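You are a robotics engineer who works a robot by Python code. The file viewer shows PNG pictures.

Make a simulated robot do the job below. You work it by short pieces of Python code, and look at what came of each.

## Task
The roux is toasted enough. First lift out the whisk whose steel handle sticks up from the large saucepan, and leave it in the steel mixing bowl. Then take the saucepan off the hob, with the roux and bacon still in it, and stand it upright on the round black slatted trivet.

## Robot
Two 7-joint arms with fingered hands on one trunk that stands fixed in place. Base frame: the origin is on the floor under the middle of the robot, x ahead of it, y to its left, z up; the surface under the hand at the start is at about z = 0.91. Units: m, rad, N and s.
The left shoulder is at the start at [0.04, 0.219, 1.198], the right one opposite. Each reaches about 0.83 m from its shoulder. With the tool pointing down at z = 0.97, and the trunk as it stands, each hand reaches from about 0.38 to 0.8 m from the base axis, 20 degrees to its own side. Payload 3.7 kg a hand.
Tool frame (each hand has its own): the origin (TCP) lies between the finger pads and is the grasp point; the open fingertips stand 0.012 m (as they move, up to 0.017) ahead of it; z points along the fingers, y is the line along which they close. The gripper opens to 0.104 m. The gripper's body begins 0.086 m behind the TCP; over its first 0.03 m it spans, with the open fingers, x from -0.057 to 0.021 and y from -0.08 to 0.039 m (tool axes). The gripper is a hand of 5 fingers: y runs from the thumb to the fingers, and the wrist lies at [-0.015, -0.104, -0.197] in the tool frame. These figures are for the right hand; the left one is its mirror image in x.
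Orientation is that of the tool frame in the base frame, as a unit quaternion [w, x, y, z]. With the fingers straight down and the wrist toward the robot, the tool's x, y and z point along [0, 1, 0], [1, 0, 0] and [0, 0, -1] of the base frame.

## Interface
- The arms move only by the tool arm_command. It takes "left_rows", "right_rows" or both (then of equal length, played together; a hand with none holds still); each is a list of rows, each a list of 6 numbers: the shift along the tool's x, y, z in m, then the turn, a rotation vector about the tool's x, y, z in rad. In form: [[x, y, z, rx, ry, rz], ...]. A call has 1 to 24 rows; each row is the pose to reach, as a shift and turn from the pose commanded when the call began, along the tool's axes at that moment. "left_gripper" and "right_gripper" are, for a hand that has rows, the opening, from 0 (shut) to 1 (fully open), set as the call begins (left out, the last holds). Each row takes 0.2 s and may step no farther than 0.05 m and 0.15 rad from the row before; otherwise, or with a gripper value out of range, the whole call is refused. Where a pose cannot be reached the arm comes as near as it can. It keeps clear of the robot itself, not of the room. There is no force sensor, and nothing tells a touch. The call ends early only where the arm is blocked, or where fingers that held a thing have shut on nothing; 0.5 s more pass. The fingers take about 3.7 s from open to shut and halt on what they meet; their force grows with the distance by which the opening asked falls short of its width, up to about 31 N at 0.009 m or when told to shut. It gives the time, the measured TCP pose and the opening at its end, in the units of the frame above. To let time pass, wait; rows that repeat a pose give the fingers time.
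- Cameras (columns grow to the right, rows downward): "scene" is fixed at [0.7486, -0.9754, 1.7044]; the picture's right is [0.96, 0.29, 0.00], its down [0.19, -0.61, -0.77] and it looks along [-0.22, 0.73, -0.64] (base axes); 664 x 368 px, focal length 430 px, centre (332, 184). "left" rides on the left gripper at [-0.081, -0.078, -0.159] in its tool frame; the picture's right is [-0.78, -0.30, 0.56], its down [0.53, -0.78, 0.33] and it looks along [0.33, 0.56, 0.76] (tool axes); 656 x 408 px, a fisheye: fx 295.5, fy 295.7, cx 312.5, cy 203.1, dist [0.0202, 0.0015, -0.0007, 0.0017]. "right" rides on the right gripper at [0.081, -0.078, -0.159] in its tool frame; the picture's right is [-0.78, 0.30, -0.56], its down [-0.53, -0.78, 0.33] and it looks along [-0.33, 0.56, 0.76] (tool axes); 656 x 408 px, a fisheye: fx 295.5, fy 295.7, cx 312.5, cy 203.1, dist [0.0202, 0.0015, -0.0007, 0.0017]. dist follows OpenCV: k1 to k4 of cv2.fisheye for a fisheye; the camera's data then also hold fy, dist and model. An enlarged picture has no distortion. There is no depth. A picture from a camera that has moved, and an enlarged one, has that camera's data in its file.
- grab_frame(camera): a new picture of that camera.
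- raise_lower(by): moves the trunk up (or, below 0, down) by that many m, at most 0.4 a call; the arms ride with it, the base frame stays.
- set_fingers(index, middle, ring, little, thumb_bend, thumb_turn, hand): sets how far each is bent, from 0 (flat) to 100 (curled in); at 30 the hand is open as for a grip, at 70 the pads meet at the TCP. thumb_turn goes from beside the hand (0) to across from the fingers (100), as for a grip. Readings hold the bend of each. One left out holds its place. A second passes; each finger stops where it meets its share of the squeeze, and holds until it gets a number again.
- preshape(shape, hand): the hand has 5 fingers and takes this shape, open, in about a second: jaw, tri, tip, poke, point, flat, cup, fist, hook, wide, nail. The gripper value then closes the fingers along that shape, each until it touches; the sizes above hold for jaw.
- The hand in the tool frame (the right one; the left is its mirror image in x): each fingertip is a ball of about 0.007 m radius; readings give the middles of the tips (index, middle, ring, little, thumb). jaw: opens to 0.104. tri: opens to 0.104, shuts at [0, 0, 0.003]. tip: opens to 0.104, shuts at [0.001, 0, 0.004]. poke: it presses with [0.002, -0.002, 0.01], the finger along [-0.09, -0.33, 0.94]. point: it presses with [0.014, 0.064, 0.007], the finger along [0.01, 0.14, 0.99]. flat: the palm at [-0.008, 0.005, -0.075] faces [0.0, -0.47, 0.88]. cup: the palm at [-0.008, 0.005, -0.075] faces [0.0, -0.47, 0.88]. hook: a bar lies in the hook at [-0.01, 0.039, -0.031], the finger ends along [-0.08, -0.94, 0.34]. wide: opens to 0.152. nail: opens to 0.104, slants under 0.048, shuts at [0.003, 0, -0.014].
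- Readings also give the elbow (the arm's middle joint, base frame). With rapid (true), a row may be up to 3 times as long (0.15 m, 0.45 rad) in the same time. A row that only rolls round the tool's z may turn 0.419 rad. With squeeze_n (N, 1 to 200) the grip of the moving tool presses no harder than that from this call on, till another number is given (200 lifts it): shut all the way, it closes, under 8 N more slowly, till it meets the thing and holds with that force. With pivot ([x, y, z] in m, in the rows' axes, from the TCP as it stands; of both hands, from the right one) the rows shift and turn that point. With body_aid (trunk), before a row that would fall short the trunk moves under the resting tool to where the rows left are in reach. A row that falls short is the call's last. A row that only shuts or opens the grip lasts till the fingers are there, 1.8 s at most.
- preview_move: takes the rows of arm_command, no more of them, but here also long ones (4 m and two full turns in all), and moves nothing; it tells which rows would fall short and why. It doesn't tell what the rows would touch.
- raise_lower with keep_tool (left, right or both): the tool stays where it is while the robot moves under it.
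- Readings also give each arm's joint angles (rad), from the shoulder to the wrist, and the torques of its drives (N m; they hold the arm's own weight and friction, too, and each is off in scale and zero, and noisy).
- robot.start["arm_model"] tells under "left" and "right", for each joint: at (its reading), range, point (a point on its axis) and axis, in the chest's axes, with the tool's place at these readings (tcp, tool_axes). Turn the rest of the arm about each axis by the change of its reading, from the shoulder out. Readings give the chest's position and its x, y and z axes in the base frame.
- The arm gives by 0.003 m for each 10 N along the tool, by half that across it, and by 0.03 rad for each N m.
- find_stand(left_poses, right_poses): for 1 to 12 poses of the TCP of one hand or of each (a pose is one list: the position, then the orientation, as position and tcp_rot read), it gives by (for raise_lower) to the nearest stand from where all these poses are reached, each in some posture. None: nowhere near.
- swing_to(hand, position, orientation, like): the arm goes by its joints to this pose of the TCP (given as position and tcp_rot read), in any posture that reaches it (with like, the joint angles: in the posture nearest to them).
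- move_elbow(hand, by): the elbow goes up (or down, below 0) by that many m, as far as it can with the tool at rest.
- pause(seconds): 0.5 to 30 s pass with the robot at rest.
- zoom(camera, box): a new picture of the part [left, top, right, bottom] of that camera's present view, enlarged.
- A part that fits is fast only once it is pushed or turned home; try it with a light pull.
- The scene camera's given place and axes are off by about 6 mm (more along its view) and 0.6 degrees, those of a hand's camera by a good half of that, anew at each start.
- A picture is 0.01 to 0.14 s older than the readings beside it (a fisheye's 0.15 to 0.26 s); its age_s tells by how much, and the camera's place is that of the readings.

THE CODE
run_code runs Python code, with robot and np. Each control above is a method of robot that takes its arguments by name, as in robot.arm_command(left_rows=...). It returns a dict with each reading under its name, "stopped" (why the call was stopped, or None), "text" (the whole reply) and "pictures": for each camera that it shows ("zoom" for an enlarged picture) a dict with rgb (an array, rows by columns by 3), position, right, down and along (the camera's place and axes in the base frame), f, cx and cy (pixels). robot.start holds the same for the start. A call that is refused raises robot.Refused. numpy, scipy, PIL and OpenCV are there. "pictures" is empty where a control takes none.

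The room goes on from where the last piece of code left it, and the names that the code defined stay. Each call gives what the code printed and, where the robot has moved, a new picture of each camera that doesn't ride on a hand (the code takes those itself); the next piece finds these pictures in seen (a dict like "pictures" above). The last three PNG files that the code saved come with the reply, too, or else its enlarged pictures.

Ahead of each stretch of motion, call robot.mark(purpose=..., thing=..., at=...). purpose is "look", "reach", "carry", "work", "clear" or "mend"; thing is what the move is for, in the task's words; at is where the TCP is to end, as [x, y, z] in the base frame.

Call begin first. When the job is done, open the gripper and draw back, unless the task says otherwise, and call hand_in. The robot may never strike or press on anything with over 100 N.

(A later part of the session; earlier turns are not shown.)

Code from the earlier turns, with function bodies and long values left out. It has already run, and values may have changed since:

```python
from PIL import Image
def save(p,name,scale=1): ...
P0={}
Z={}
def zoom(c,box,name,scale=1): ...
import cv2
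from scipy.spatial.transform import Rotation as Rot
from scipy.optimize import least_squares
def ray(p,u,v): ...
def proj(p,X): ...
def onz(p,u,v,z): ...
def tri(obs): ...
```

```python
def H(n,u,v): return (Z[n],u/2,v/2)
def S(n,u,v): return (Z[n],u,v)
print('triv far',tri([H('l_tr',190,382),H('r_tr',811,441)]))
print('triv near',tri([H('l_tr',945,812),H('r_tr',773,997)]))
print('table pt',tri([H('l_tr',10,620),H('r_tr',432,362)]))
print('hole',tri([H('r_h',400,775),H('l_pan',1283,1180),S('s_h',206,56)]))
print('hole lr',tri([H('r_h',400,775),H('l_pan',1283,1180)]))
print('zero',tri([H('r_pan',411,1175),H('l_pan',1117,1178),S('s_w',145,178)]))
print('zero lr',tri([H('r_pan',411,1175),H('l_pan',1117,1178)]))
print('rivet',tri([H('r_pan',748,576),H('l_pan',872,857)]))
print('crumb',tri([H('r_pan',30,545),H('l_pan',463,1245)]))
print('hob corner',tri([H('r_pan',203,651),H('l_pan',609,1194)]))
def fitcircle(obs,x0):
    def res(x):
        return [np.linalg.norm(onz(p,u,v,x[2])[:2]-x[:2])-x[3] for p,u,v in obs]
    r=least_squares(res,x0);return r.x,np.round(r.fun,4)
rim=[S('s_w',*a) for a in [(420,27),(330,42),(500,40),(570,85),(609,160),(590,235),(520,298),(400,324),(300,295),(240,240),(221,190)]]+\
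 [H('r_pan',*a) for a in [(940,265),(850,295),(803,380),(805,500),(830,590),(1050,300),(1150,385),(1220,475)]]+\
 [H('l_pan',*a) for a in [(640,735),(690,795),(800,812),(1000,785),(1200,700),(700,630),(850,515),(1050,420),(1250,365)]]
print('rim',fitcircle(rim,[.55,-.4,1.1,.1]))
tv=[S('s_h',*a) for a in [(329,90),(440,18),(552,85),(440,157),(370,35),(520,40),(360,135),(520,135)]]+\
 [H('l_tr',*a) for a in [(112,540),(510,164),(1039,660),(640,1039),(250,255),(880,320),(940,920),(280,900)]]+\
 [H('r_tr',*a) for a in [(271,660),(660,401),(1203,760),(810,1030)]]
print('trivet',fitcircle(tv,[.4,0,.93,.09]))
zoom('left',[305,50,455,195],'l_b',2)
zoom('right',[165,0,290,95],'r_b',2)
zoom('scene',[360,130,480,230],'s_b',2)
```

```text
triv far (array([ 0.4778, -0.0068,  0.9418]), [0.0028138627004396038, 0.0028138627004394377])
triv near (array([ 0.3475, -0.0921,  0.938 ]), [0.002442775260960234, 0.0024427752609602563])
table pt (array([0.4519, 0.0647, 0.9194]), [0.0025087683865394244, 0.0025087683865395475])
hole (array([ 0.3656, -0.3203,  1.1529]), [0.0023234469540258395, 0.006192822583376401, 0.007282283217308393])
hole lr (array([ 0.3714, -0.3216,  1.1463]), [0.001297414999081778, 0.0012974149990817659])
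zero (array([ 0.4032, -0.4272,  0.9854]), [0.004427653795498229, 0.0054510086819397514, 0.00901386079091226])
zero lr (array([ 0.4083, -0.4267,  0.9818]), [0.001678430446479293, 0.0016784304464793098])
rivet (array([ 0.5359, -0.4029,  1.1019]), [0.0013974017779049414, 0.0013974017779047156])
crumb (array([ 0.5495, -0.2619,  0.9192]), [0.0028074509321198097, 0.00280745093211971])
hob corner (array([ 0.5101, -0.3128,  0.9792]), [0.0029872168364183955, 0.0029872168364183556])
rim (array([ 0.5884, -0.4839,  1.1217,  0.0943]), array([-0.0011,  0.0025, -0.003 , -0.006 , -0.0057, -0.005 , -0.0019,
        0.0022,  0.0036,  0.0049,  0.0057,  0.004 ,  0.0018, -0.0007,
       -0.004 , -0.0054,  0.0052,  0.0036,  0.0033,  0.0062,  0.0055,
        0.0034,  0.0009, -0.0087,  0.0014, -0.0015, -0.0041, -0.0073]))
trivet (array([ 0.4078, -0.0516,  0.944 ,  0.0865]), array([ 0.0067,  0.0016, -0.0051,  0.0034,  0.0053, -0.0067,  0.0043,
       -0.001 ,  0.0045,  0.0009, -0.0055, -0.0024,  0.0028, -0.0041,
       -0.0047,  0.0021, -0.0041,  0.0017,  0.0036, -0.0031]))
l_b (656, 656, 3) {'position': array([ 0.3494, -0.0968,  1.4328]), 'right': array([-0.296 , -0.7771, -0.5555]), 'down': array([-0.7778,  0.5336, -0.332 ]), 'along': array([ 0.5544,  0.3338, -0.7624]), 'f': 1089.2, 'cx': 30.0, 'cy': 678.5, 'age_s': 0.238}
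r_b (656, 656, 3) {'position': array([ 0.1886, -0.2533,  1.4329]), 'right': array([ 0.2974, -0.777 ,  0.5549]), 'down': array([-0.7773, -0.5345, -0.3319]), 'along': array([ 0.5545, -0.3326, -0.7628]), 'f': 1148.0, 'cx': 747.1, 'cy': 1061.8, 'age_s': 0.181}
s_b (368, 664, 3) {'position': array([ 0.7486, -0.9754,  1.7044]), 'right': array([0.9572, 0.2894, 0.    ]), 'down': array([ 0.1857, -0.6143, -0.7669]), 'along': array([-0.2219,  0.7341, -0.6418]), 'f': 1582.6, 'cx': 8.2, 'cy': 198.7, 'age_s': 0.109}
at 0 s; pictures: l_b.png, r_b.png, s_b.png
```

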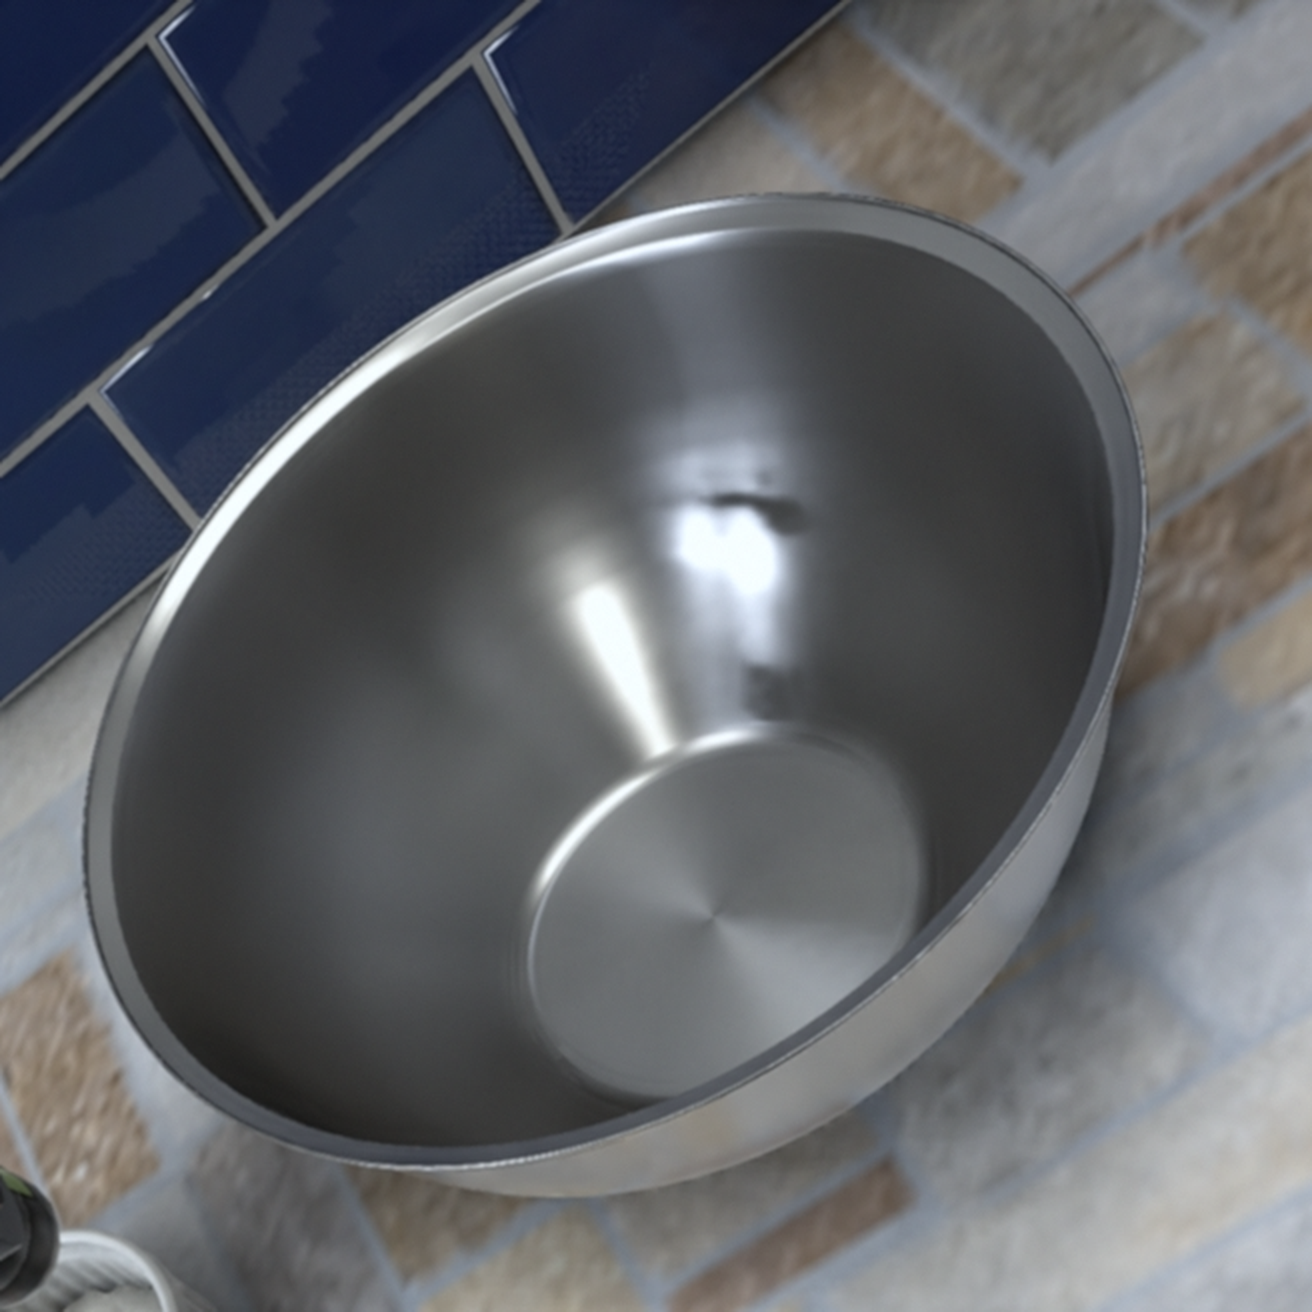

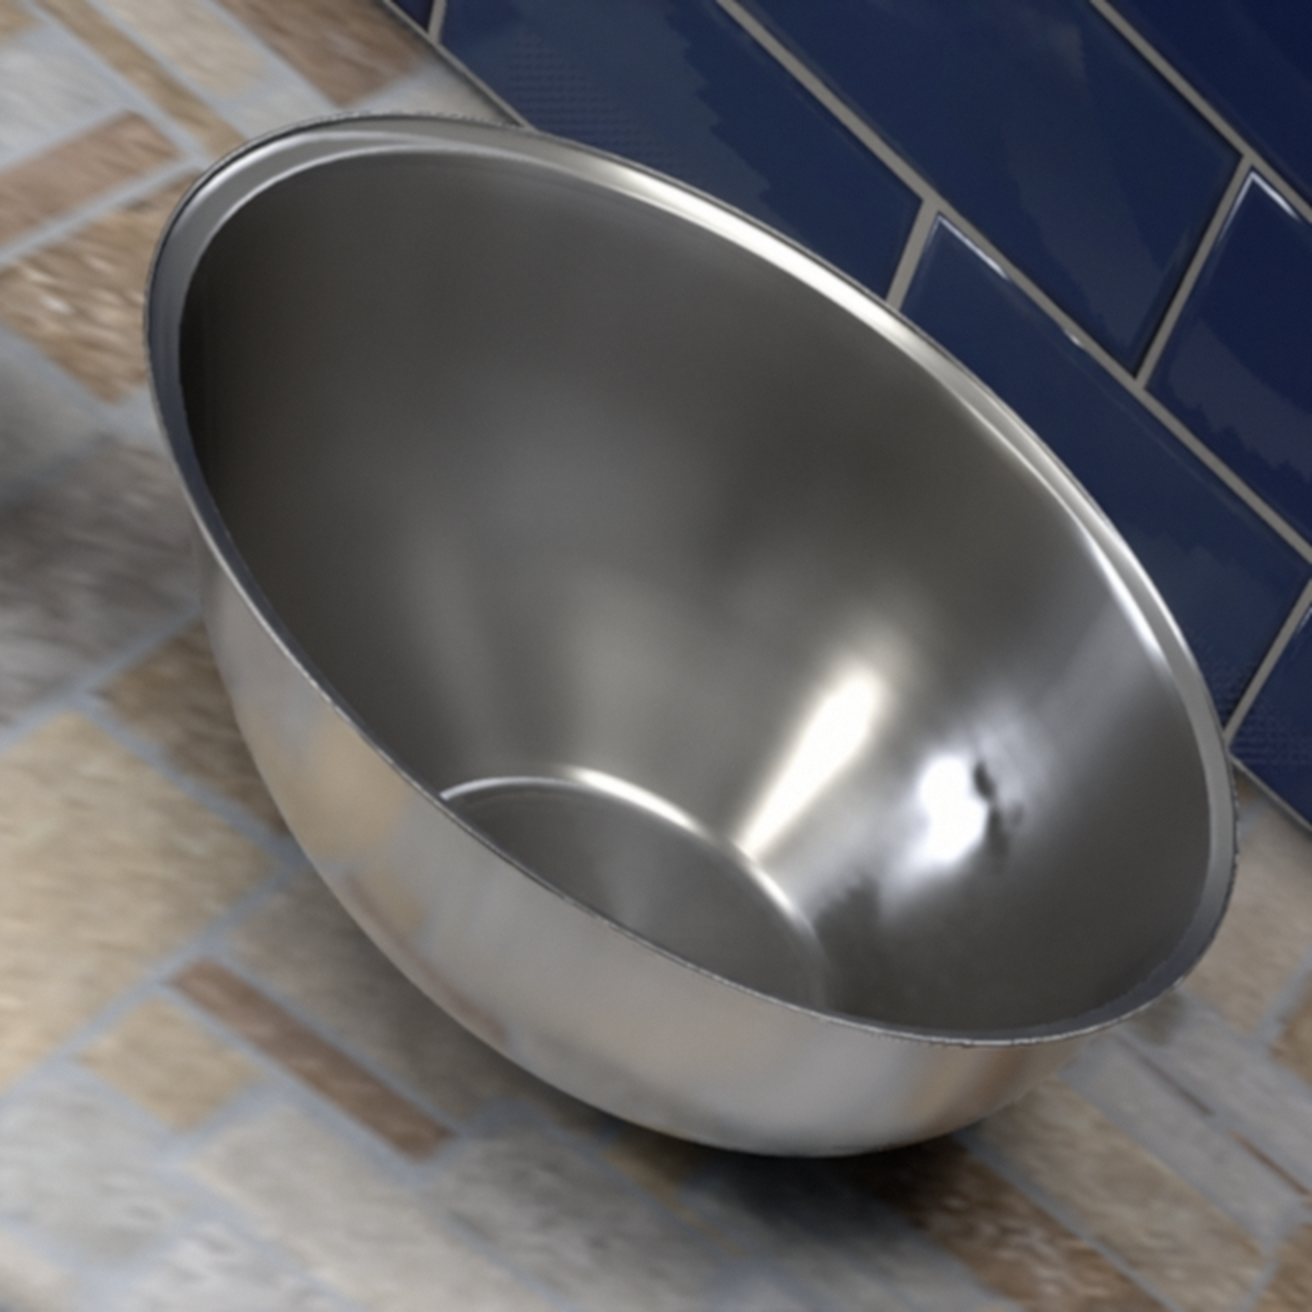

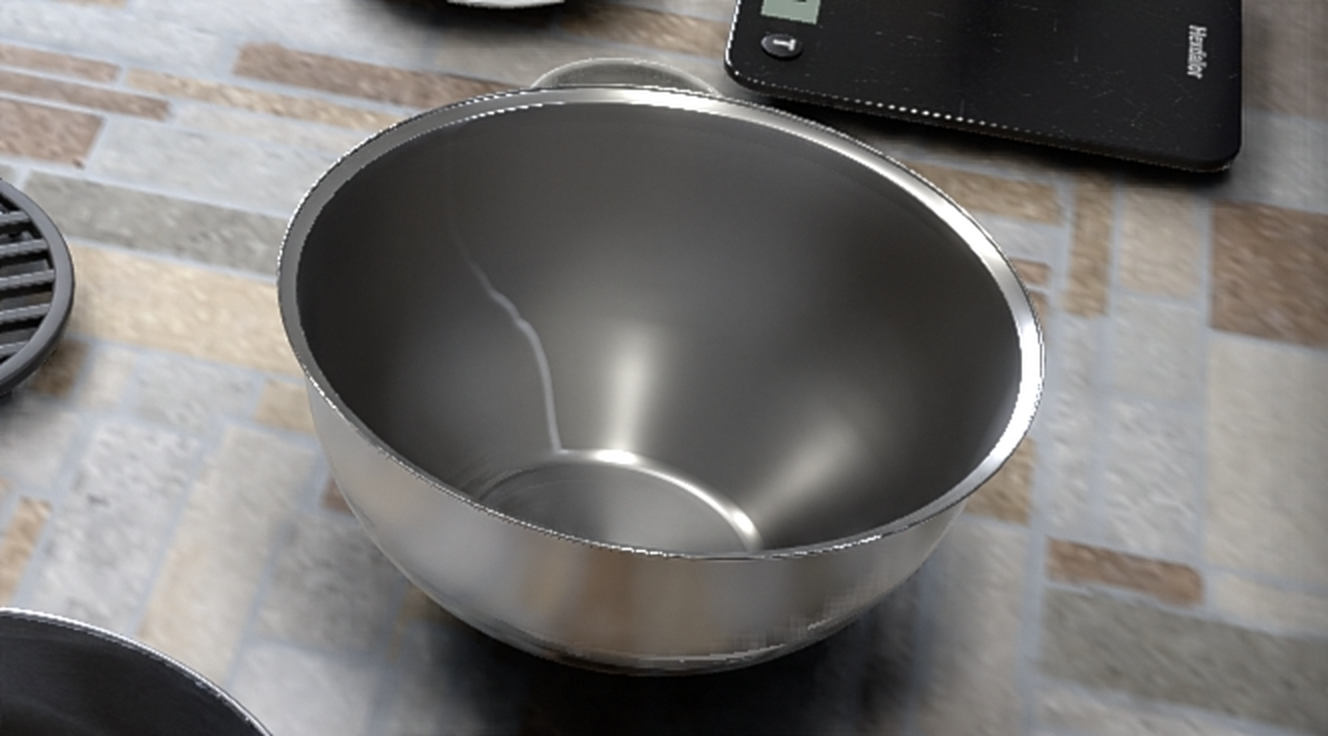

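```python
from PIL import ImageDraw
def Rq(q): return Rot.from_quat([q[1],q[2],q[3],q[0]]).as_matrix()
def qR(R):
    q=Rot.from_matrix(R).as_quat();return [q[3],q[0],q[1],q[2]]
st=robot.start
def tips(st,h): return np.array(st[h+'_position'])+np.array(st[h+'_fingertips'])@Rq(st[h+'_tcp_rot']).T
def overlay(p,pts,name,scale=2,rad=None,lines=()):
    im=Image.fromarray(p['rgb']).resize((p['rgb'].shape[1]*scale,p['rgb'].shape[0]*scale),Image.LANCZOS)
    d=ImageDraw.Draw(im)
    for X in pts:
        u,v=proj(p,X)[0]*scale
        r=3 if rad is None else rad*p['f']*scale/((X-p['position'])@p['along'])
        d.ellipse([u-abs(r),v-abs(r),u+abs(r),v+abs(r)],outline=(255,0,0))
    for L in lines:
        uv=proj(p,np.array(L))*scale
        d.line([tuple(a) for a in uv],fill=(0,255,255))
    im.save(name)
p=zoom('scene',[280,5,360,65],'s_lh');overlay(p,tips(st,'left'),'a.png',2,0.007)
p=zoom('scene',[160,60,240,125],'s_rh');overlay(p,tips(st,'right'),'b.png',2,0.007)
def topdown(p,z=0.915,x=(0.25,0.9),y=(-0.75,0.3),res=0.001):
    xs=np.arange(x[1],x[0],-res);ys=np.arange(y[1],y[0],-res)
    X,Y=np.meshgrid(xs,ys,indexing='ij')
    uv=proj(p,np.stack([X.ravel(),Y.ravel(),np.full(X.size,z)],1)).astype(np.float32)-0.5
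    return cv2.remap(p['rgb'],uv[:,0].reshape(X.shape),uv[:,1].reshape(X.shape),cv2.INTER_CUBIC)
TD={c:topdown(P0[c]) for c in P0}
Image.fromarray(np.vstack([TD[c] for c in TD])).save('td.png')
Image.open('a.png').save('a2.png');Image.open('b.png').save('b2.png')
```

```text
s_lh (368, 664, 3) {'position': array([ 0.7486, -0.9754,  1.7044]), 'right': array([0.9572, 0.2894, 0.    ]), 'down': array([ 0.1857, -0.6143, -0.7669]), 'along': array([-0.2219,  0.7341, -0.6418]), 'f': 2637.7, 'cx': 405.6, 'cy': 1097.9, 'age_s': 0.109}
s_rh (368, 664, 3) {'position': array([ 0.7486, -0.9754,  1.7044]), 'right': array([0.9572, 0.2894, 0.    ]), 'down': array([ 0.1857, -0.6143, -0.7669]), 'along': array([-0.2219,  0.7341, -0.6418]), 'f': 2434.8, 'cx': 1079.3, 'cy': 702.0, 'age_s': 0.109}
at 0 s; pictures: td.png, a2.png, b2.png
```

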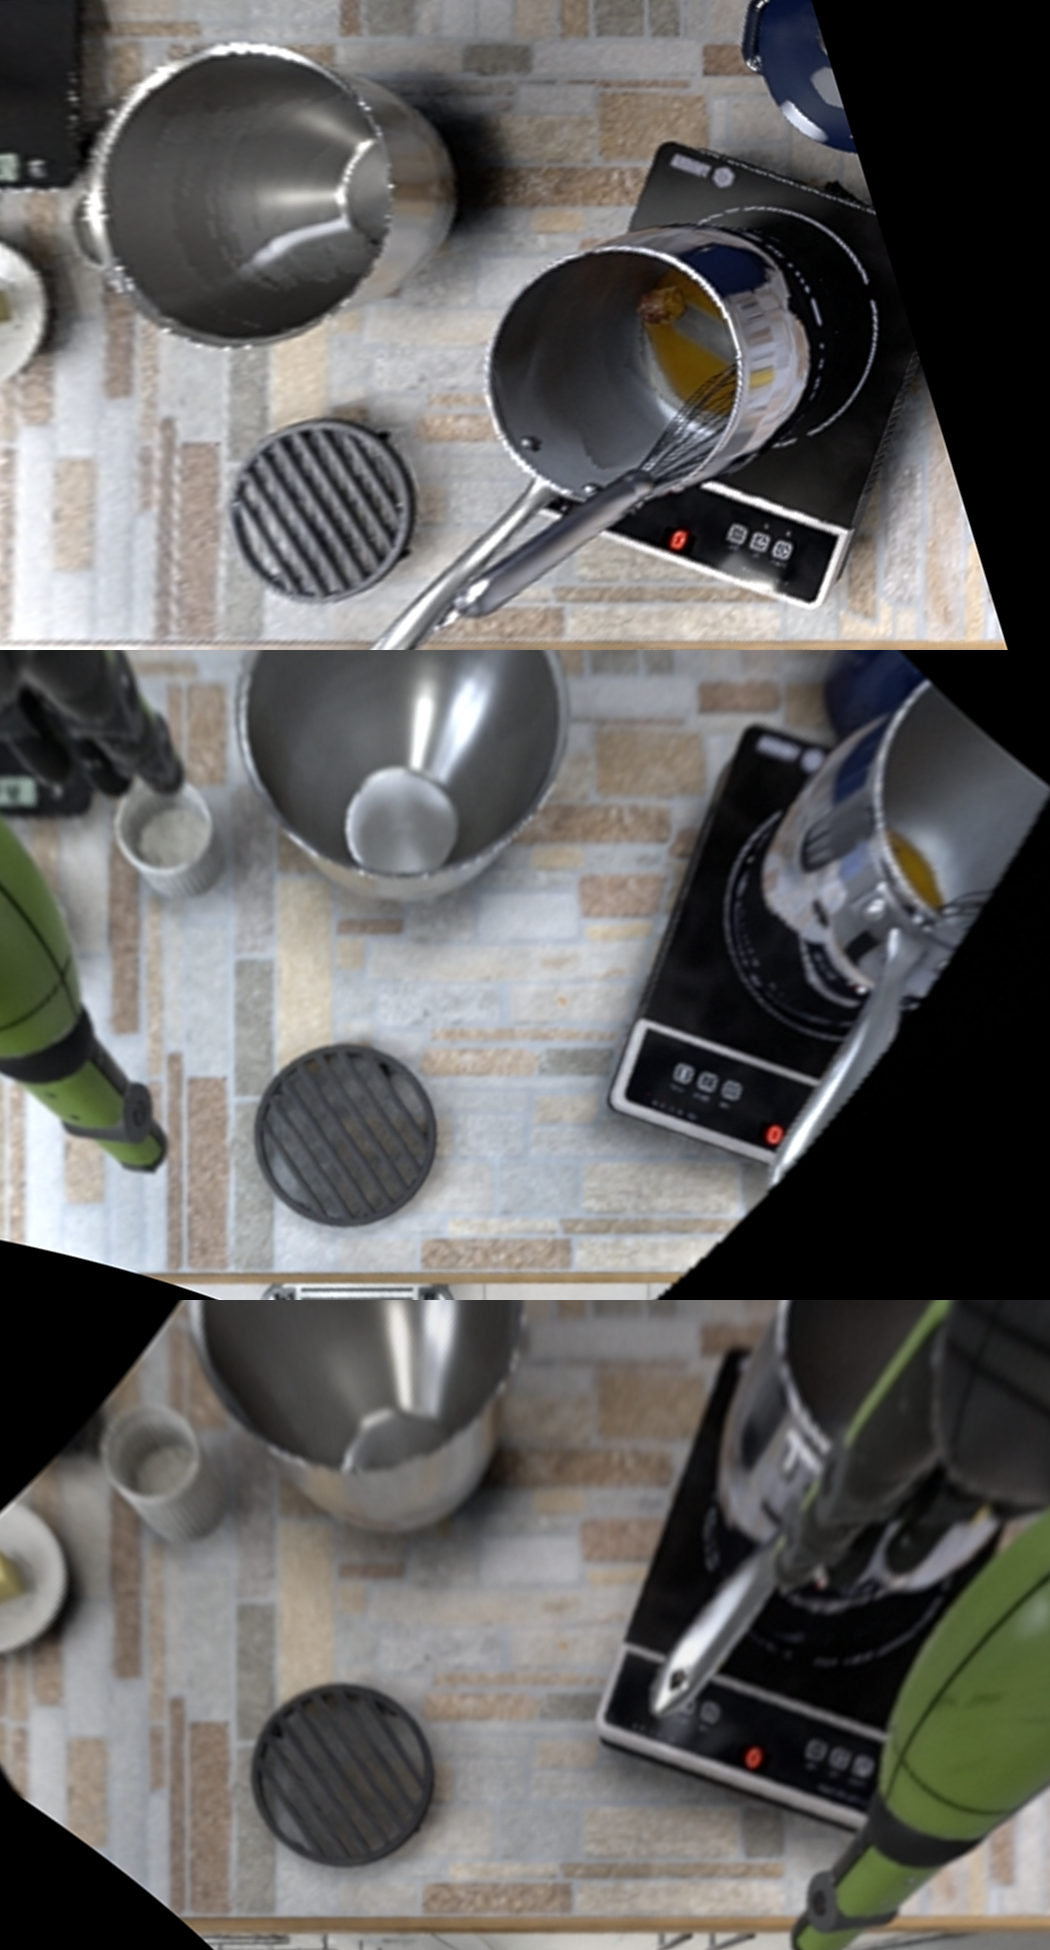

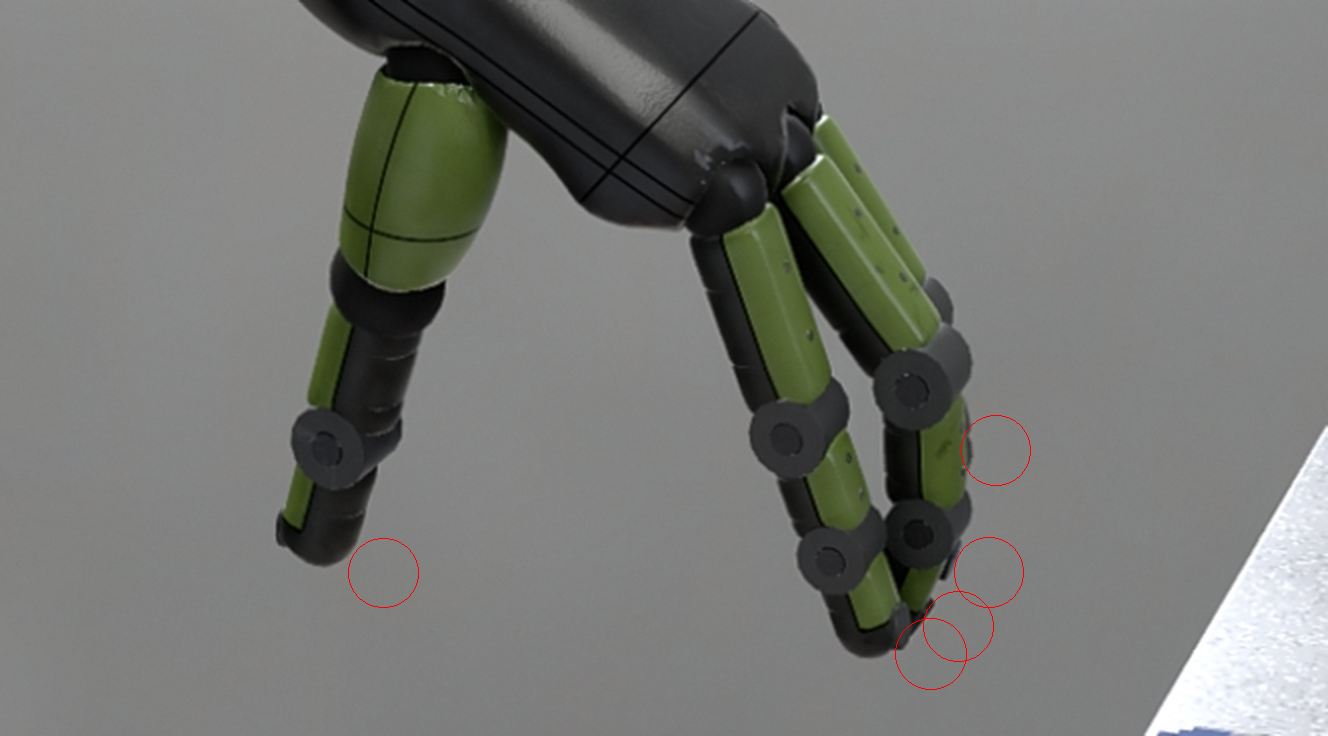

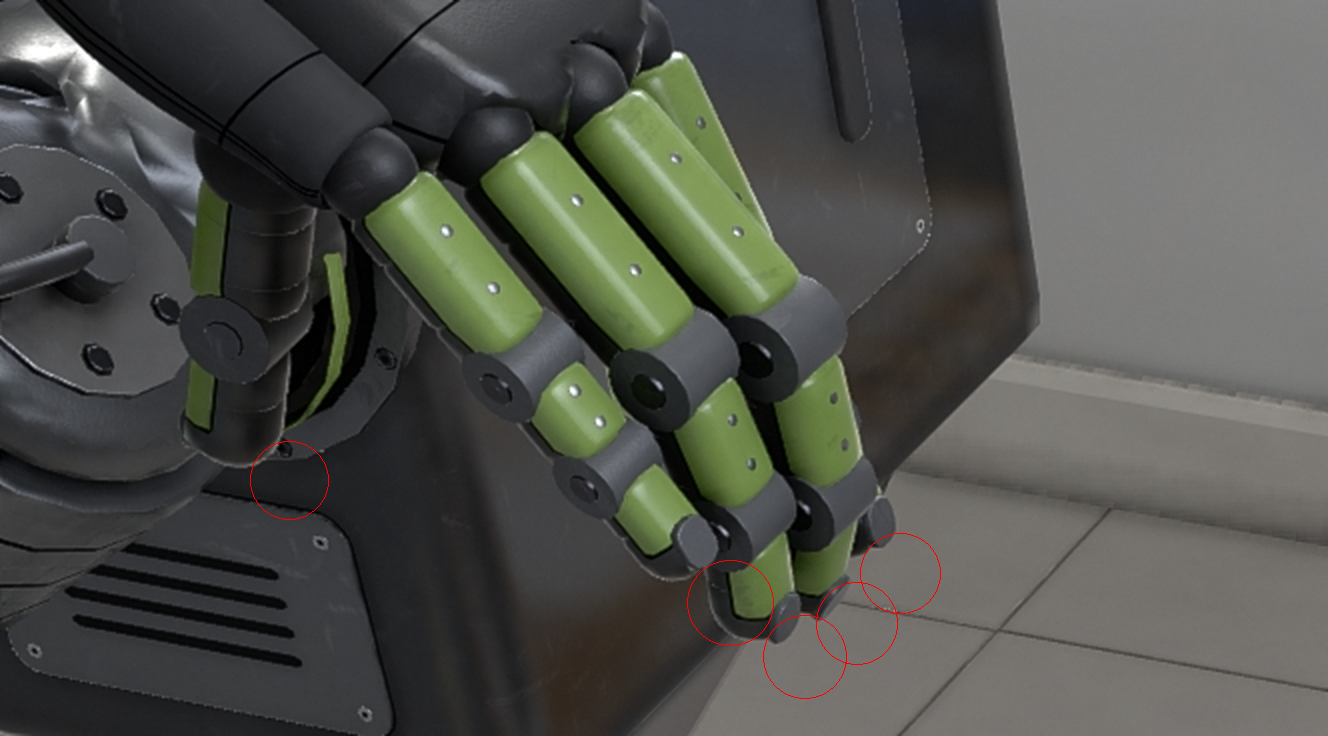

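```python
def g(im):
    a=cv2.cvtColor(im,cv2.COLOR_RGB2LAB).astype(np.float32)
    a=cv2.GaussianBlur(a,(0,0),1.5)-cv2.GaussianBlur(a,(0,0),12)
    a[...,1:]*=2.5
    return a
G={c:g(TD[c]) for c in TD}
def td2X(r,c): return np.array([0.9-r*0.001,0.3-c*0.001,0.915])
tracks=[]
h=26;sr=24
for r in range(55,600,25):
    for c in range(55,1000,25):
        T=G['left'][r-h:r+h+1,c-h:c+h+1]
        if T.std()<2: continue
        ob=[('left',P0['left'],proj(P0['left'],td2X(r,c))[0])]
        for cam in ['right','scene']:
            W=G[cam][r-h-sr:r+h+sr+1,c-h-sr:c+h+sr+1]
            if W.shape[:2]!=(2*(h+sr)+1,)*2: continue
            M=cv2.matchTemplate(W,T,cv2.TM_CCOEFF_NORMED)
            i,j=np.unravel_index(M.argmax(),M.shape)
            if M.max()<0.78 or min(i,j)<4 or max(i,j)>2*sr-4: continue
            if max(M[i+4,j],M[i-4,j],M[i,j+4],M[i,j-4])>M.max()-0.06: continue
            di=0.5*(M[i-1,j]-M[i+1,j])/(M[i-1,j]-2*M[i,j]+M[i+1,j]);dj=0.5*(M[i,j-1]-M[i,j+1])/(M[i,j-1]-2*M[i,j]+M[i,j+1])
            ob.append((cam,P0[cam],proj(P0[cam],td2X(r+i+di-sr,c+j+dj-sr))[0]))
        if len(ob)>1: tracks.append((td2X(r,c),ob))
print(len(tracks),sum(any(o[0]=='scene' for o in t[1]) for t in tracks))
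def camof(n): return {'s':'scene','l':'left','r':'right'}[n[0]]
def O(n,u,v,s=2): return (camof(n),Z[n],np.array([u,v])/s)
free=[[O('l_tr',190,382),O('r_tr',811,441)],[O('l_tr',945,812),O('r_tr',773,997)],
 [O('r_h',400,775),O('l_pan',1283,1180),O('s_h',206,56,1)],[O('r_pan',411,1175),O('l_pan',1117,1178),O('s_w',145,178,1)],
 [O('r_pan',748,576),O('l_pan',872,857)]]
tl=tips(st,'left');tr_=tips(st,'right')
known=[(tl[4],O('s_lh',323,530)),(tl[0],O('s_lh',868,622)),(tr_[4],O('s_rh',238,424)),(tr_[3],O('s_rh',671,537)),(tr_[2],O('s_rh',751,598))]
def corr(p,x):
    A=np.stack([p['right'],p['down'],p['along']],1)
    B=A@Rot.from_rotvec(x[3:]).as_matrix()
    q=dict(p);q['position']=np.array(p['position'])+A@x[:3];q['right'],q['down'],q['along']=B.T
    return q
cams=['scene','left','right']
def angres(o,X,C):
    q=corr(o[1],C[o[0]]);a,d=ray(q,*o[2]);e=X-a;e/=np.linalg.norm(e);return np.cross(d,e)
# precompute camera-frame rays
def cray(o):
    p=o[1];A=np.stack([p['right'],p['down'],p['along']],1);a,d=ray(p,*o[2]);return (o[0],a,A,np.linalg.solve(A,d))
tr2=[[cray(o) for o in t[1]] for t in tracks];fr2=[[cray(o) for o in t] for t in free];kn2=[(X,cray(o)) for X,o in known]
def res(x):
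    C={c:(x[6*i:6*i+3],Rot.from_rotvec(x[6*i+3:6*i+6]).as_matrix()) for i,c in enumerate(cams)};zt=x[18]
    def rr(o):
        t,R=C[o[0]];d=o[2]@R@o[3];return o[1]+o[2]@t,d/np.linalg.norm(d)
    out=[]
    for t in tr2:
        Ps=np.array([a+d*(zt-a[2])/d[2] for a,d in map(rr,t)])
        out+=list(((Ps-Ps.mean(0))[:,:2]/0.001).ravel())
    for t in fr2:
        rs=[(a,np.eye(3)-np.outer(d,d)) for a,d in map(rr,t)]
        X=np.linalg.solve(sum(M for a,M in rs),sum(M@a for a,M in rs))
        for a,M in rs: out+=list(M@(X-a)/0.0006)
    for X,o in kn2:
        a,d=rr(o);out+=list(np.cross(d,X-a)/0.0012)
    out+=list(x[:6]/np.array([.005,.005,.008,.01,.01,.01]))
    out+=list(x[6:12]/np.array([.003,.003,.004,.007,.007,.007]))
    out+=list(x[12:18]/np.array([.003,.003,.004,.007,.007,.007]))
    out.append((zt-0.91)/0.005)
    return np.array(out)
sol=least_squares(res,np.r_[np.zeros(18),0.91],loss='soft_l1',x_scale=0.005)
print(sol.x.reshape(-1)[:18].reshape(3,6),sol.x[18],np.median(abs(sol.fun)),np.round(sol.fun[-70:],1))
CAL={c:sol.x[6*i:6*i+6] for i,c in enumerate(cams)}
def ZC(n): return corr(Z[n],CAL[camof(n)])
def H(n,u,v): return (ZC(n),u/2,v/2)
def S(n,u,v): return (ZC(n),u,v)
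print('triv far',tri([H('l_tr',190,382),H('r_tr',811,441)]))
print('triv near',tri([H('l_tr',945,812),H('r_tr',773,997)]))
print('hole',tri([H('r_h',400,775),H('l_pan',1283,1180),S('s_h',206,56)]))
print('zero',tri([H('r_pan',411,1175),H('l_pan',1117,1178),S('s_w',145,178)]))
print('rivet',tri([H('r_pan',748,576),H('l_pan',872,857)]))
print('crumb',tri([H('r_pan',30,545),H('l_pan',463,1245)]))
print('hob corner',tri([H('r_pan',203,651),H('l_pan',609,1194)]))
rim=[S('s_w',*a) for a in [(420,27),(330,42),(500,40),(570,85),(609,160),(590,235),(520,298),(400,324),(300,295),(240,240),(221,190)]]+\
 [H('r_pan',*a) for a in [(940,265),(850,295),(803,380),(805,500),(830,590),(1050,300),(1150,385),(1220,475)]]+\
 [H('l_pan',*a) for a in [(640,735),(690,795),(800,812),(1000,785),(700,630),(850,515),(1050,420),(1250,365)]]
print('rim',fitcircle(rim,[.55,-.4,1.1,.1]))
tv=[S('s_h',*a) for a in [(329,90),(440,18),(552,85),(440,157),(370,35),(520,40),(360,135),(520,135)]]+\
 [H('l_tr',*a) for a in [(112,540),(510,164),(1039,660),(640,1039),(250,255),(880,320),(940,920),(280,900)]]+\
 [H('r_tr',*a) for a in [(271,660),(660,401),(1203,760),(810,1030)]]
print('trivet',fitcircle(tv,[.4,0,.93,.09]))
bw=[H('l_b',*a) for a in [(84,850),(790,193),(1147,500),(430,1170),(400,330),(900,975)]]+[H('r_b',*a) for a in [(146,320),(400,113),(1238,820),(980,1045),(800,235),(500,855)]]+[H('s_b',*a) for a in [(278,280),(610,86),(1045,360),(720,558)]]
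print('bowl',fitcircle(bw,[.7,-.1,1.03,.12]))
print('bowl bottom',onz(*H('l_b',712,918),0.915),onz(*H('l_b',530,950),0.915))
```

```text
219 55
[[ 0.0012  0.0013 -0.0059 -0.0071  0.0129 -0.0102]
 [ 0.0004 -0.0019  0.001   0.0101  0.0024  0.0015]
 [ 0.0014  0.0021 -0.0021 -0.0032  0.0027  0.0032]] 0.9149556661181093 0.2160457830713003 [ 0.5 -0.6  0.  -0.5  0.6 -0.   0.3 -0.3 -0.  -0.3  0.3  0.   0.6  1.7
 -0.  -1.1 -1.2  0.9  0.5 -0.5 -0.9  0.4  0.9 -0.2 -0.1 -0.5  0.3 -0.3
 -0.4 -0.2 -0.2  0.2 -0.3  0.2 -0.2  0.3  0.4 -0.1 -0.7  0.9 -0.  -0.7
  0.4  0.8  0.8 -1.1 -0.7  0.1 -0.6  0.1  0.7  0.2  0.3 -0.7 -0.7  1.3
 -1.   0.1 -0.6  0.2  1.4  0.3  0.2  0.5  0.7 -0.5 -0.5  0.4  0.5  1. ]
triv far (array([ 0.4838, -0.0076,  0.9338]), [0.0004672428262662011, 0.0004672428262662529])
triv near (array([ 0.3508, -0.0934,  0.9288]), [0.000227080221314719, 0.0002270802213147583])
hole (array([ 0.372 , -0.3251,  1.1453]), [0.0010934968229403424, 0.0011168141300039798, 0.0006565537861223108])
zero (array([ 0.4101, -0.4335,  0.9766]), [0.0005939759906480825, 0.00036228788561179086, 0.0003135018919113286])
rivet (array([ 0.5392, -0.4099,  1.099 ]), [0.00021682554577784411, 0.00021682554577755])
crumb (array([ 0.5549, -0.2675,  0.9123]), [0.0007799227912142369, 0.000779922791214116])
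hob corner (array([ 0.5144, -0.3189,  0.9733]), [0.0012955965792814134, 0.0012955965792813637])
rim (array([ 0.5973, -0.49  ,  1.1182,  0.0945]), array([-0.0007, -0.0006,  0.0006, -0.0001,  0.0002, -0.0011, -0.0008,
        0.0005,  0.    ,  0.    ,  0.0003,  0.0001, -0.0005, -0.0008,
       -0.0018, -0.0017,  0.0008, -0.0002,  0.0009,  0.0014,  0.0015,
        0.0015,  0.0019, -0.0015, -0.0003,  0.0007, -0.0002]))
trivet (array([ 0.418 , -0.05  ,  0.9305,  0.0883]), array([-0.0003,  0.0007,  0.    ,  0.0003, -0.0003, -0.0017, -0.0013,
       -0.    ,  0.0001,  0.0006,  0.    , -0.0002, -0.0004, -0.0004,
        0.0001,  0.0005,  0.0003,  0.0003,  0.0009,  0.0007]))
bowl (array([ 0.7292, -0.1066,  1.0386,  0.1288]), array([-0.0015, -0.0013, -0.0004,  0.0011, -0.0016,  0.0003, -0.0005,
       -0.0005,  0.0001,  0.0006,  0.0048,  0.0007,  0.0001, -0.0017,
       -0.    , -0.0004]))
bowl bottom [ 0.7298 -0.1065  0.915 ] [ 0.7576 -0.0608  0.915 ]
at 0 s; pictures: none, as the robot has not moved
```

```python
zoom('scene',[235,150,300,212],'s_1',2)
zoom('scene',[245,190,310,255],'s_2',2)
zoom('scene',[260,235,325,297],'s_3',2)
```

```text
s_1 (368, 664, 3) {'position': array([ 0.7486, -0.9754,  1.7044]), 'right': array([0.9572, 0.2894, 0.    ]), 'down': array([ 0.1857, -0.6143, -0.7669]), 'along': array([-0.2219,  0.7341, -0.6418]), 'f': 2552.6, 'cx': 714.8, 'cy': 201.8, 'age_s': 0.109}
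s_2 (368, 664, 3) {'position': array([ 0.7486, -0.9754,  1.7044]), 'right': array([0.9572, 0.2894, 0.    ]), 'down': array([ 0.1857, -0.6143, -0.7669]), 'along': array([-0.2219,  0.7341, -0.6418]), 'f': 2434.8, 'cx': 640.6, 'cy': -34.0, 'age_s': 0.109}
s_3 (368, 664, 3) {'position': array([ 0.7486, -0.9754,  1.7044]), 'right': array([0.9572, 0.2894, 0.    ]), 'down': array([ 0.1857, -0.6143, -0.7669]), 'along': array([-0.2219,  0.7341, -0.6418]), 'f': 2552.6, 'cx': 566.5, 'cy': -302.7, 'age_s': 0.109}
at 0 s; pictures: s_1.png, s_2.png, s_3.png
```

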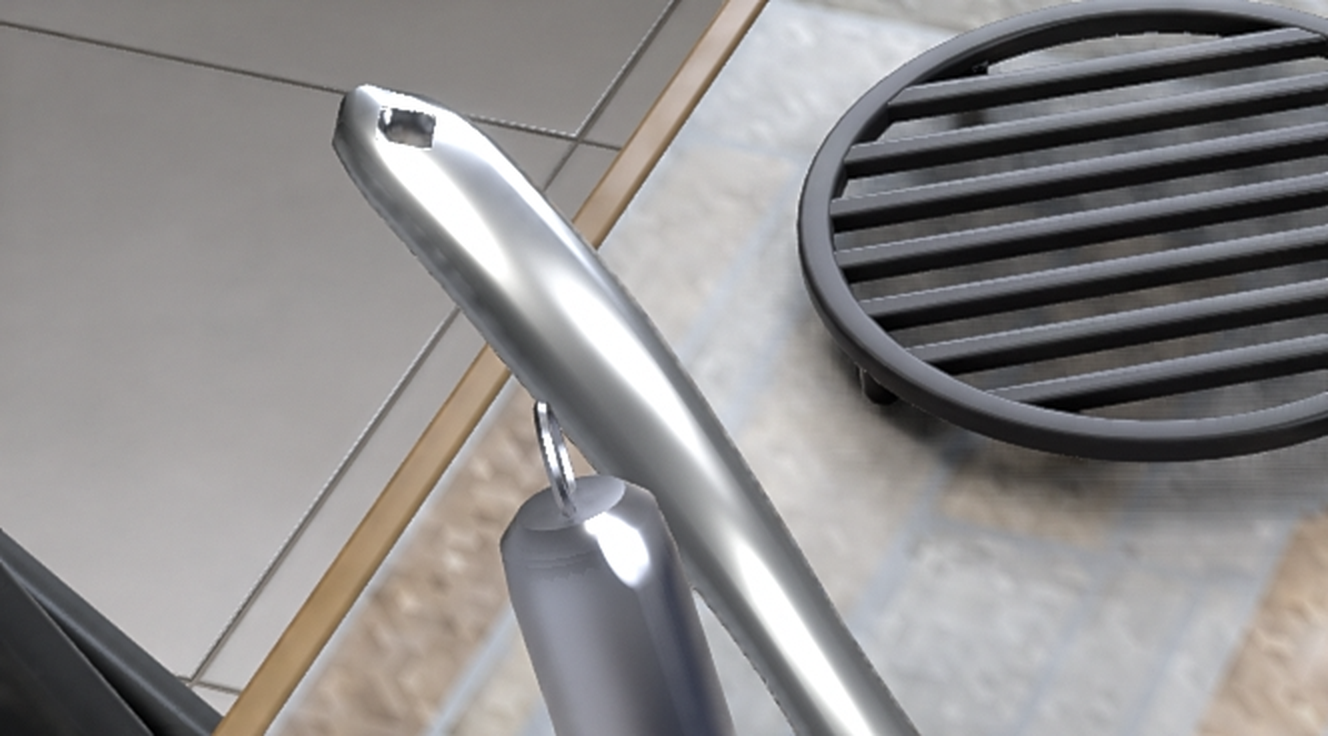

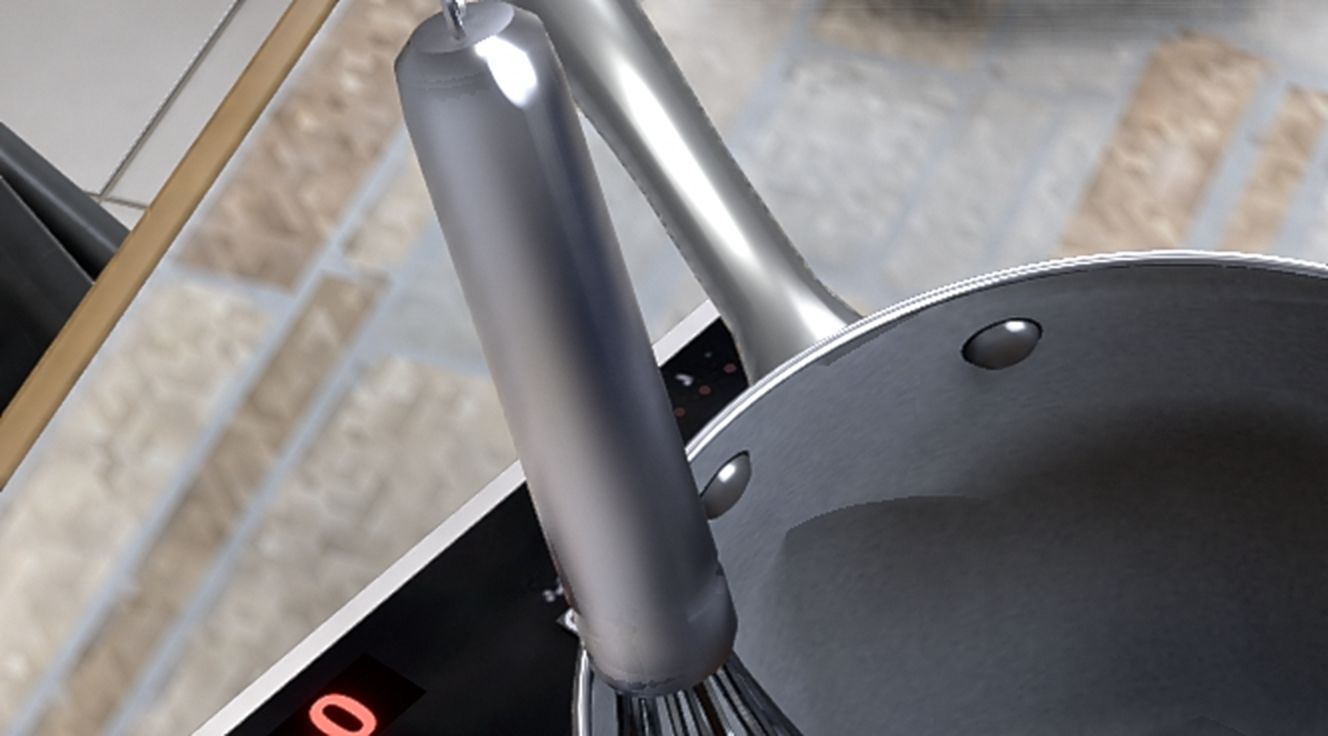

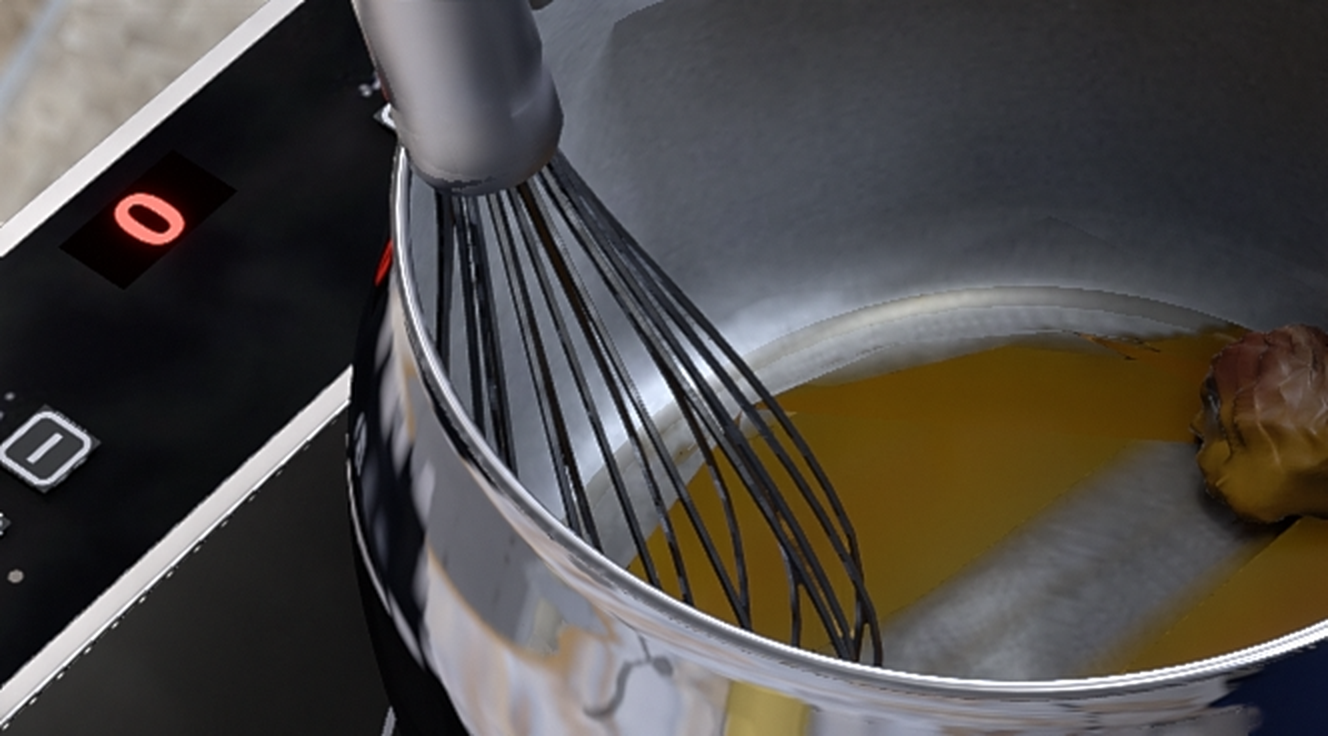

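```python
PC=np.array([0.5973,-0.490]);RIMZ=1.1182;RIMR=0.0945
o,d1=ray(*H('s_2',461,27));o,d2=ray(*H('s_2',662,650))
th=np.linspace(0,2*np.pi,721);rimpts=np.stack([PC[0]+RIMR*np.cos(th),PC[1]+RIMR*np.sin(th),np.full_like(th,RIMZ)],1)
al=np.arccos(d1@d2)
for ang in [58,63,68]:
  for s2 in [0.745,0.755,0.765,0.775,0.785]:
    a=np.radians(ang); s1=s2*np.sin(a-al)/np.sin(a)
    A=o+d1*s1;B=o+d2*s2;u=(A-B)/np.linalg.norm(A-B)
    dd=np.linalg.norm(np.cross(rimpts-B,u),axis=1);i=dd.argmin()
    T=B-u*(B[2]-0.985)/u[2]
    print(ang,s2,'top',A,'base',B,'L',round(np.linalg.norm(A-B),3),'u',u,'rimdist',round(dd[i],4),round((rimpts[i]-B)@u,3),'tip',T)
# fingers
for n,uv in dict(mcp=(730,195),pip=(785,438),dip=(828,562),tip=(868,622),tip_ip=(325,452),t_mcp=(388,285),t_cmc=(425,75)).items():
    o,d=ray(*H('s_lh',*uv));R=Rq(st['left_tcp_rot']);ol=R.T@(o-st['left_position']);dl=R.T@d
    xx={'mcp':-0.012,'pip':-0.018,'dip':-0.015,'tip':-0.006,'tip_ip':-0.009,'t_mcp':-0.003,'t_cmc':-0.003}[n]
    print(n,ol+dl*(xx-ol[0])/dl[0])
```

```text
58 0.745 top [ 0.5071 -0.5308  1.2635] base [ 0.5312 -0.537   1.1503] L 0.116 u [-0.2076  0.0532  0.9768] rimdist 0.0176 -0.031 tip [ 0.5663 -0.546   0.985 ]
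58 0.755 top [ 0.5039 -0.5248  1.2575] base [ 0.5282 -0.531   1.1428] L 0.117 u [-0.2076  0.0532  0.9768] rimdist 0.0177 -0.023 tip [ 0.5618 -0.5396  0.985 ]
58 0.765 top [ 0.5006 -0.5187  1.2516] base [ 0.5253 -0.5251  1.1354] L 0.119 u [-0.2076  0.0532  0.9768] rimdist 0.017 -0.015 tip [ 0.5573 -0.5333  0.985 ]
58 0.775 top [ 0.4973 -0.5127  1.2456] base [ 0.5223 -0.5191  1.1279] L 0.121 u [-0.2076  0.0532  0.9768] rimdist 0.0156 -0.007 tip [ 0.5527 -0.5269  0.985 ]
58 0.785 top [ 0.494  -0.5067  1.2397] base [ 0.5194 -0.5132  1.1204] L 0.122 u [-0.2076  0.0532  0.9768] rimdist 0.0134 0.0 tip [ 0.5482 -0.5206  0.985 ]
63 0.745 top [ 0.5031 -0.5233  1.2561] base [ 0.5312 -0.537   1.1503] L 0.11 u [-0.2552  0.1241  0.9589] rimdist 0.0174 -0.031 tip [ 0.5752 -0.5584  0.985 ]
63 0.755 top [ 0.4997 -0.5172  1.25  ] base [ 0.5282 -0.531   1.1428] L 0.112 u [-0.2552  0.1241  0.9589] rimdist 0.0178 -0.023 tip [ 0.5703 -0.5515  0.985 ]
63 0.765 top [ 0.4964 -0.511   1.2439] base [ 0.5253 -0.5251  1.1354] L 0.113 u [-0.2552  0.1241  0.9589] rimdist 0.0172 -0.015 tip [ 0.5653 -0.5445  0.985 ]
63 0.775 top [ 0.4931 -0.5049  1.2379] base [ 0.5223 -0.5191  1.1279] L 0.115 u [-0.2552  0.1241  0.9589] rimdist 0.0157 -0.007 tip [ 0.5604 -0.5376  0.985 ]
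63 0.785 top [ 0.4897 -0.4988  1.2318] base [ 0.5194 -0.5132  1.1204] L 0.116 u [-0.2552  0.1241  0.9589] rimdist 0.0134 0.001 tip [ 0.5554 -0.5307  0.985 ]
68 0.745 top [ 0.4993 -0.5164  1.2493] base [ 0.5312 -0.537   1.1503] L 0.106 u [-0.3008  0.1941  0.9337] rimdist 0.0171 -0.033 tip [ 0.5845 -0.5713  0.985 ]
68 0.755 top [ 0.4959 -0.5102  1.2431] base [ 0.5282 -0.531   1.1428] L 0.107 u [-0.3008  0.1941  0.9337] rimdist 0.0178 -0.024 tip [ 0.5791 -0.5638  0.985 ]
68 0.765 top [ 0.4926 -0.504   1.237 ] base [ 0.5253 -0.5251  1.1354] L 0.109 u [-0.3008  0.1941  0.9337] rimdist 0.0173 -0.015 tip [ 0.5737 -0.5563  0.985 ]
68 0.775 top [ 0.4892 -0.4977  1.2308] base [ 0.5223 -0.5191  1.1279] L 0.11 u [-0.3008  0.1941  0.9337] rimdist 0.0158 -0.007 tip [ 0.5684 -0.5488  0.985 ]
68 0.785 top [ 0.4858 -0.4915  1.2247] base [ 0.5194 -0.5132  1.1204] L 0.112 u [-0.3008  0.1941  0.9337] rimdist 0.0134 0.001 tip [ 0.563  -0.5413  0.985 ]
mcp [-0.012   0.0296 -0.0784]
pip [-0.018   0.0427 -0.0358]
dip [-0.015   0.0509 -0.0111]
tip [-0.006   0.0567  0.004 ]
tip_ip [-0.009  -0.0553 -0.0168]
t_mcp [-0.003  -0.043  -0.0495]
t_cmc [-0.003  -0.0339 -0.0906]
at 0 s; pictures: none, as the robot has not moved
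```

```python
def whisk(ang,s2):
    o,d1=ray(*H('s_2',461,27));o,d2=ray(*H('s_2',662,650))
    a=np.radians(ang); s1=s2*np.sin(a-al)/np.sin(a)
    A=o+d1*s1;B=o+d2*s2;return A,B,(A-B)/np.linalg.norm(A-B)
def circ(c,u,r,n=40):
    a=np.cross(u,[1,0.1,0]);a/=np.linalg.norm(a);b=np.cross(u,a);t=np.linspace(0,2*np.pi,n)
    return c+r*np.outer(np.cos(t),a)+r*np.outer(np.sin(t),b)
A,B,u=whisk(63,0.765)
L=[[A,B-u*0.15]]+[circ(B-u*s,u,r) for s,r in [(0,.008),(.03,.015),(.06,.023),(.09,.031),(.12,.033)]]+[circ(A,u,.0115),circ(B,u,.0115),rimpts]
overlay(ZC('l_pan'),[],'a.png',2,lines=L)
overlay(ZC('s_w'),[],'b.png',2,lines=L)
overlay(corr(P0['right'],CAL['right']),[],'c.png',2,lines=L)
```

```text
at 0 s; pictures: a.png, b.png, c.png
```

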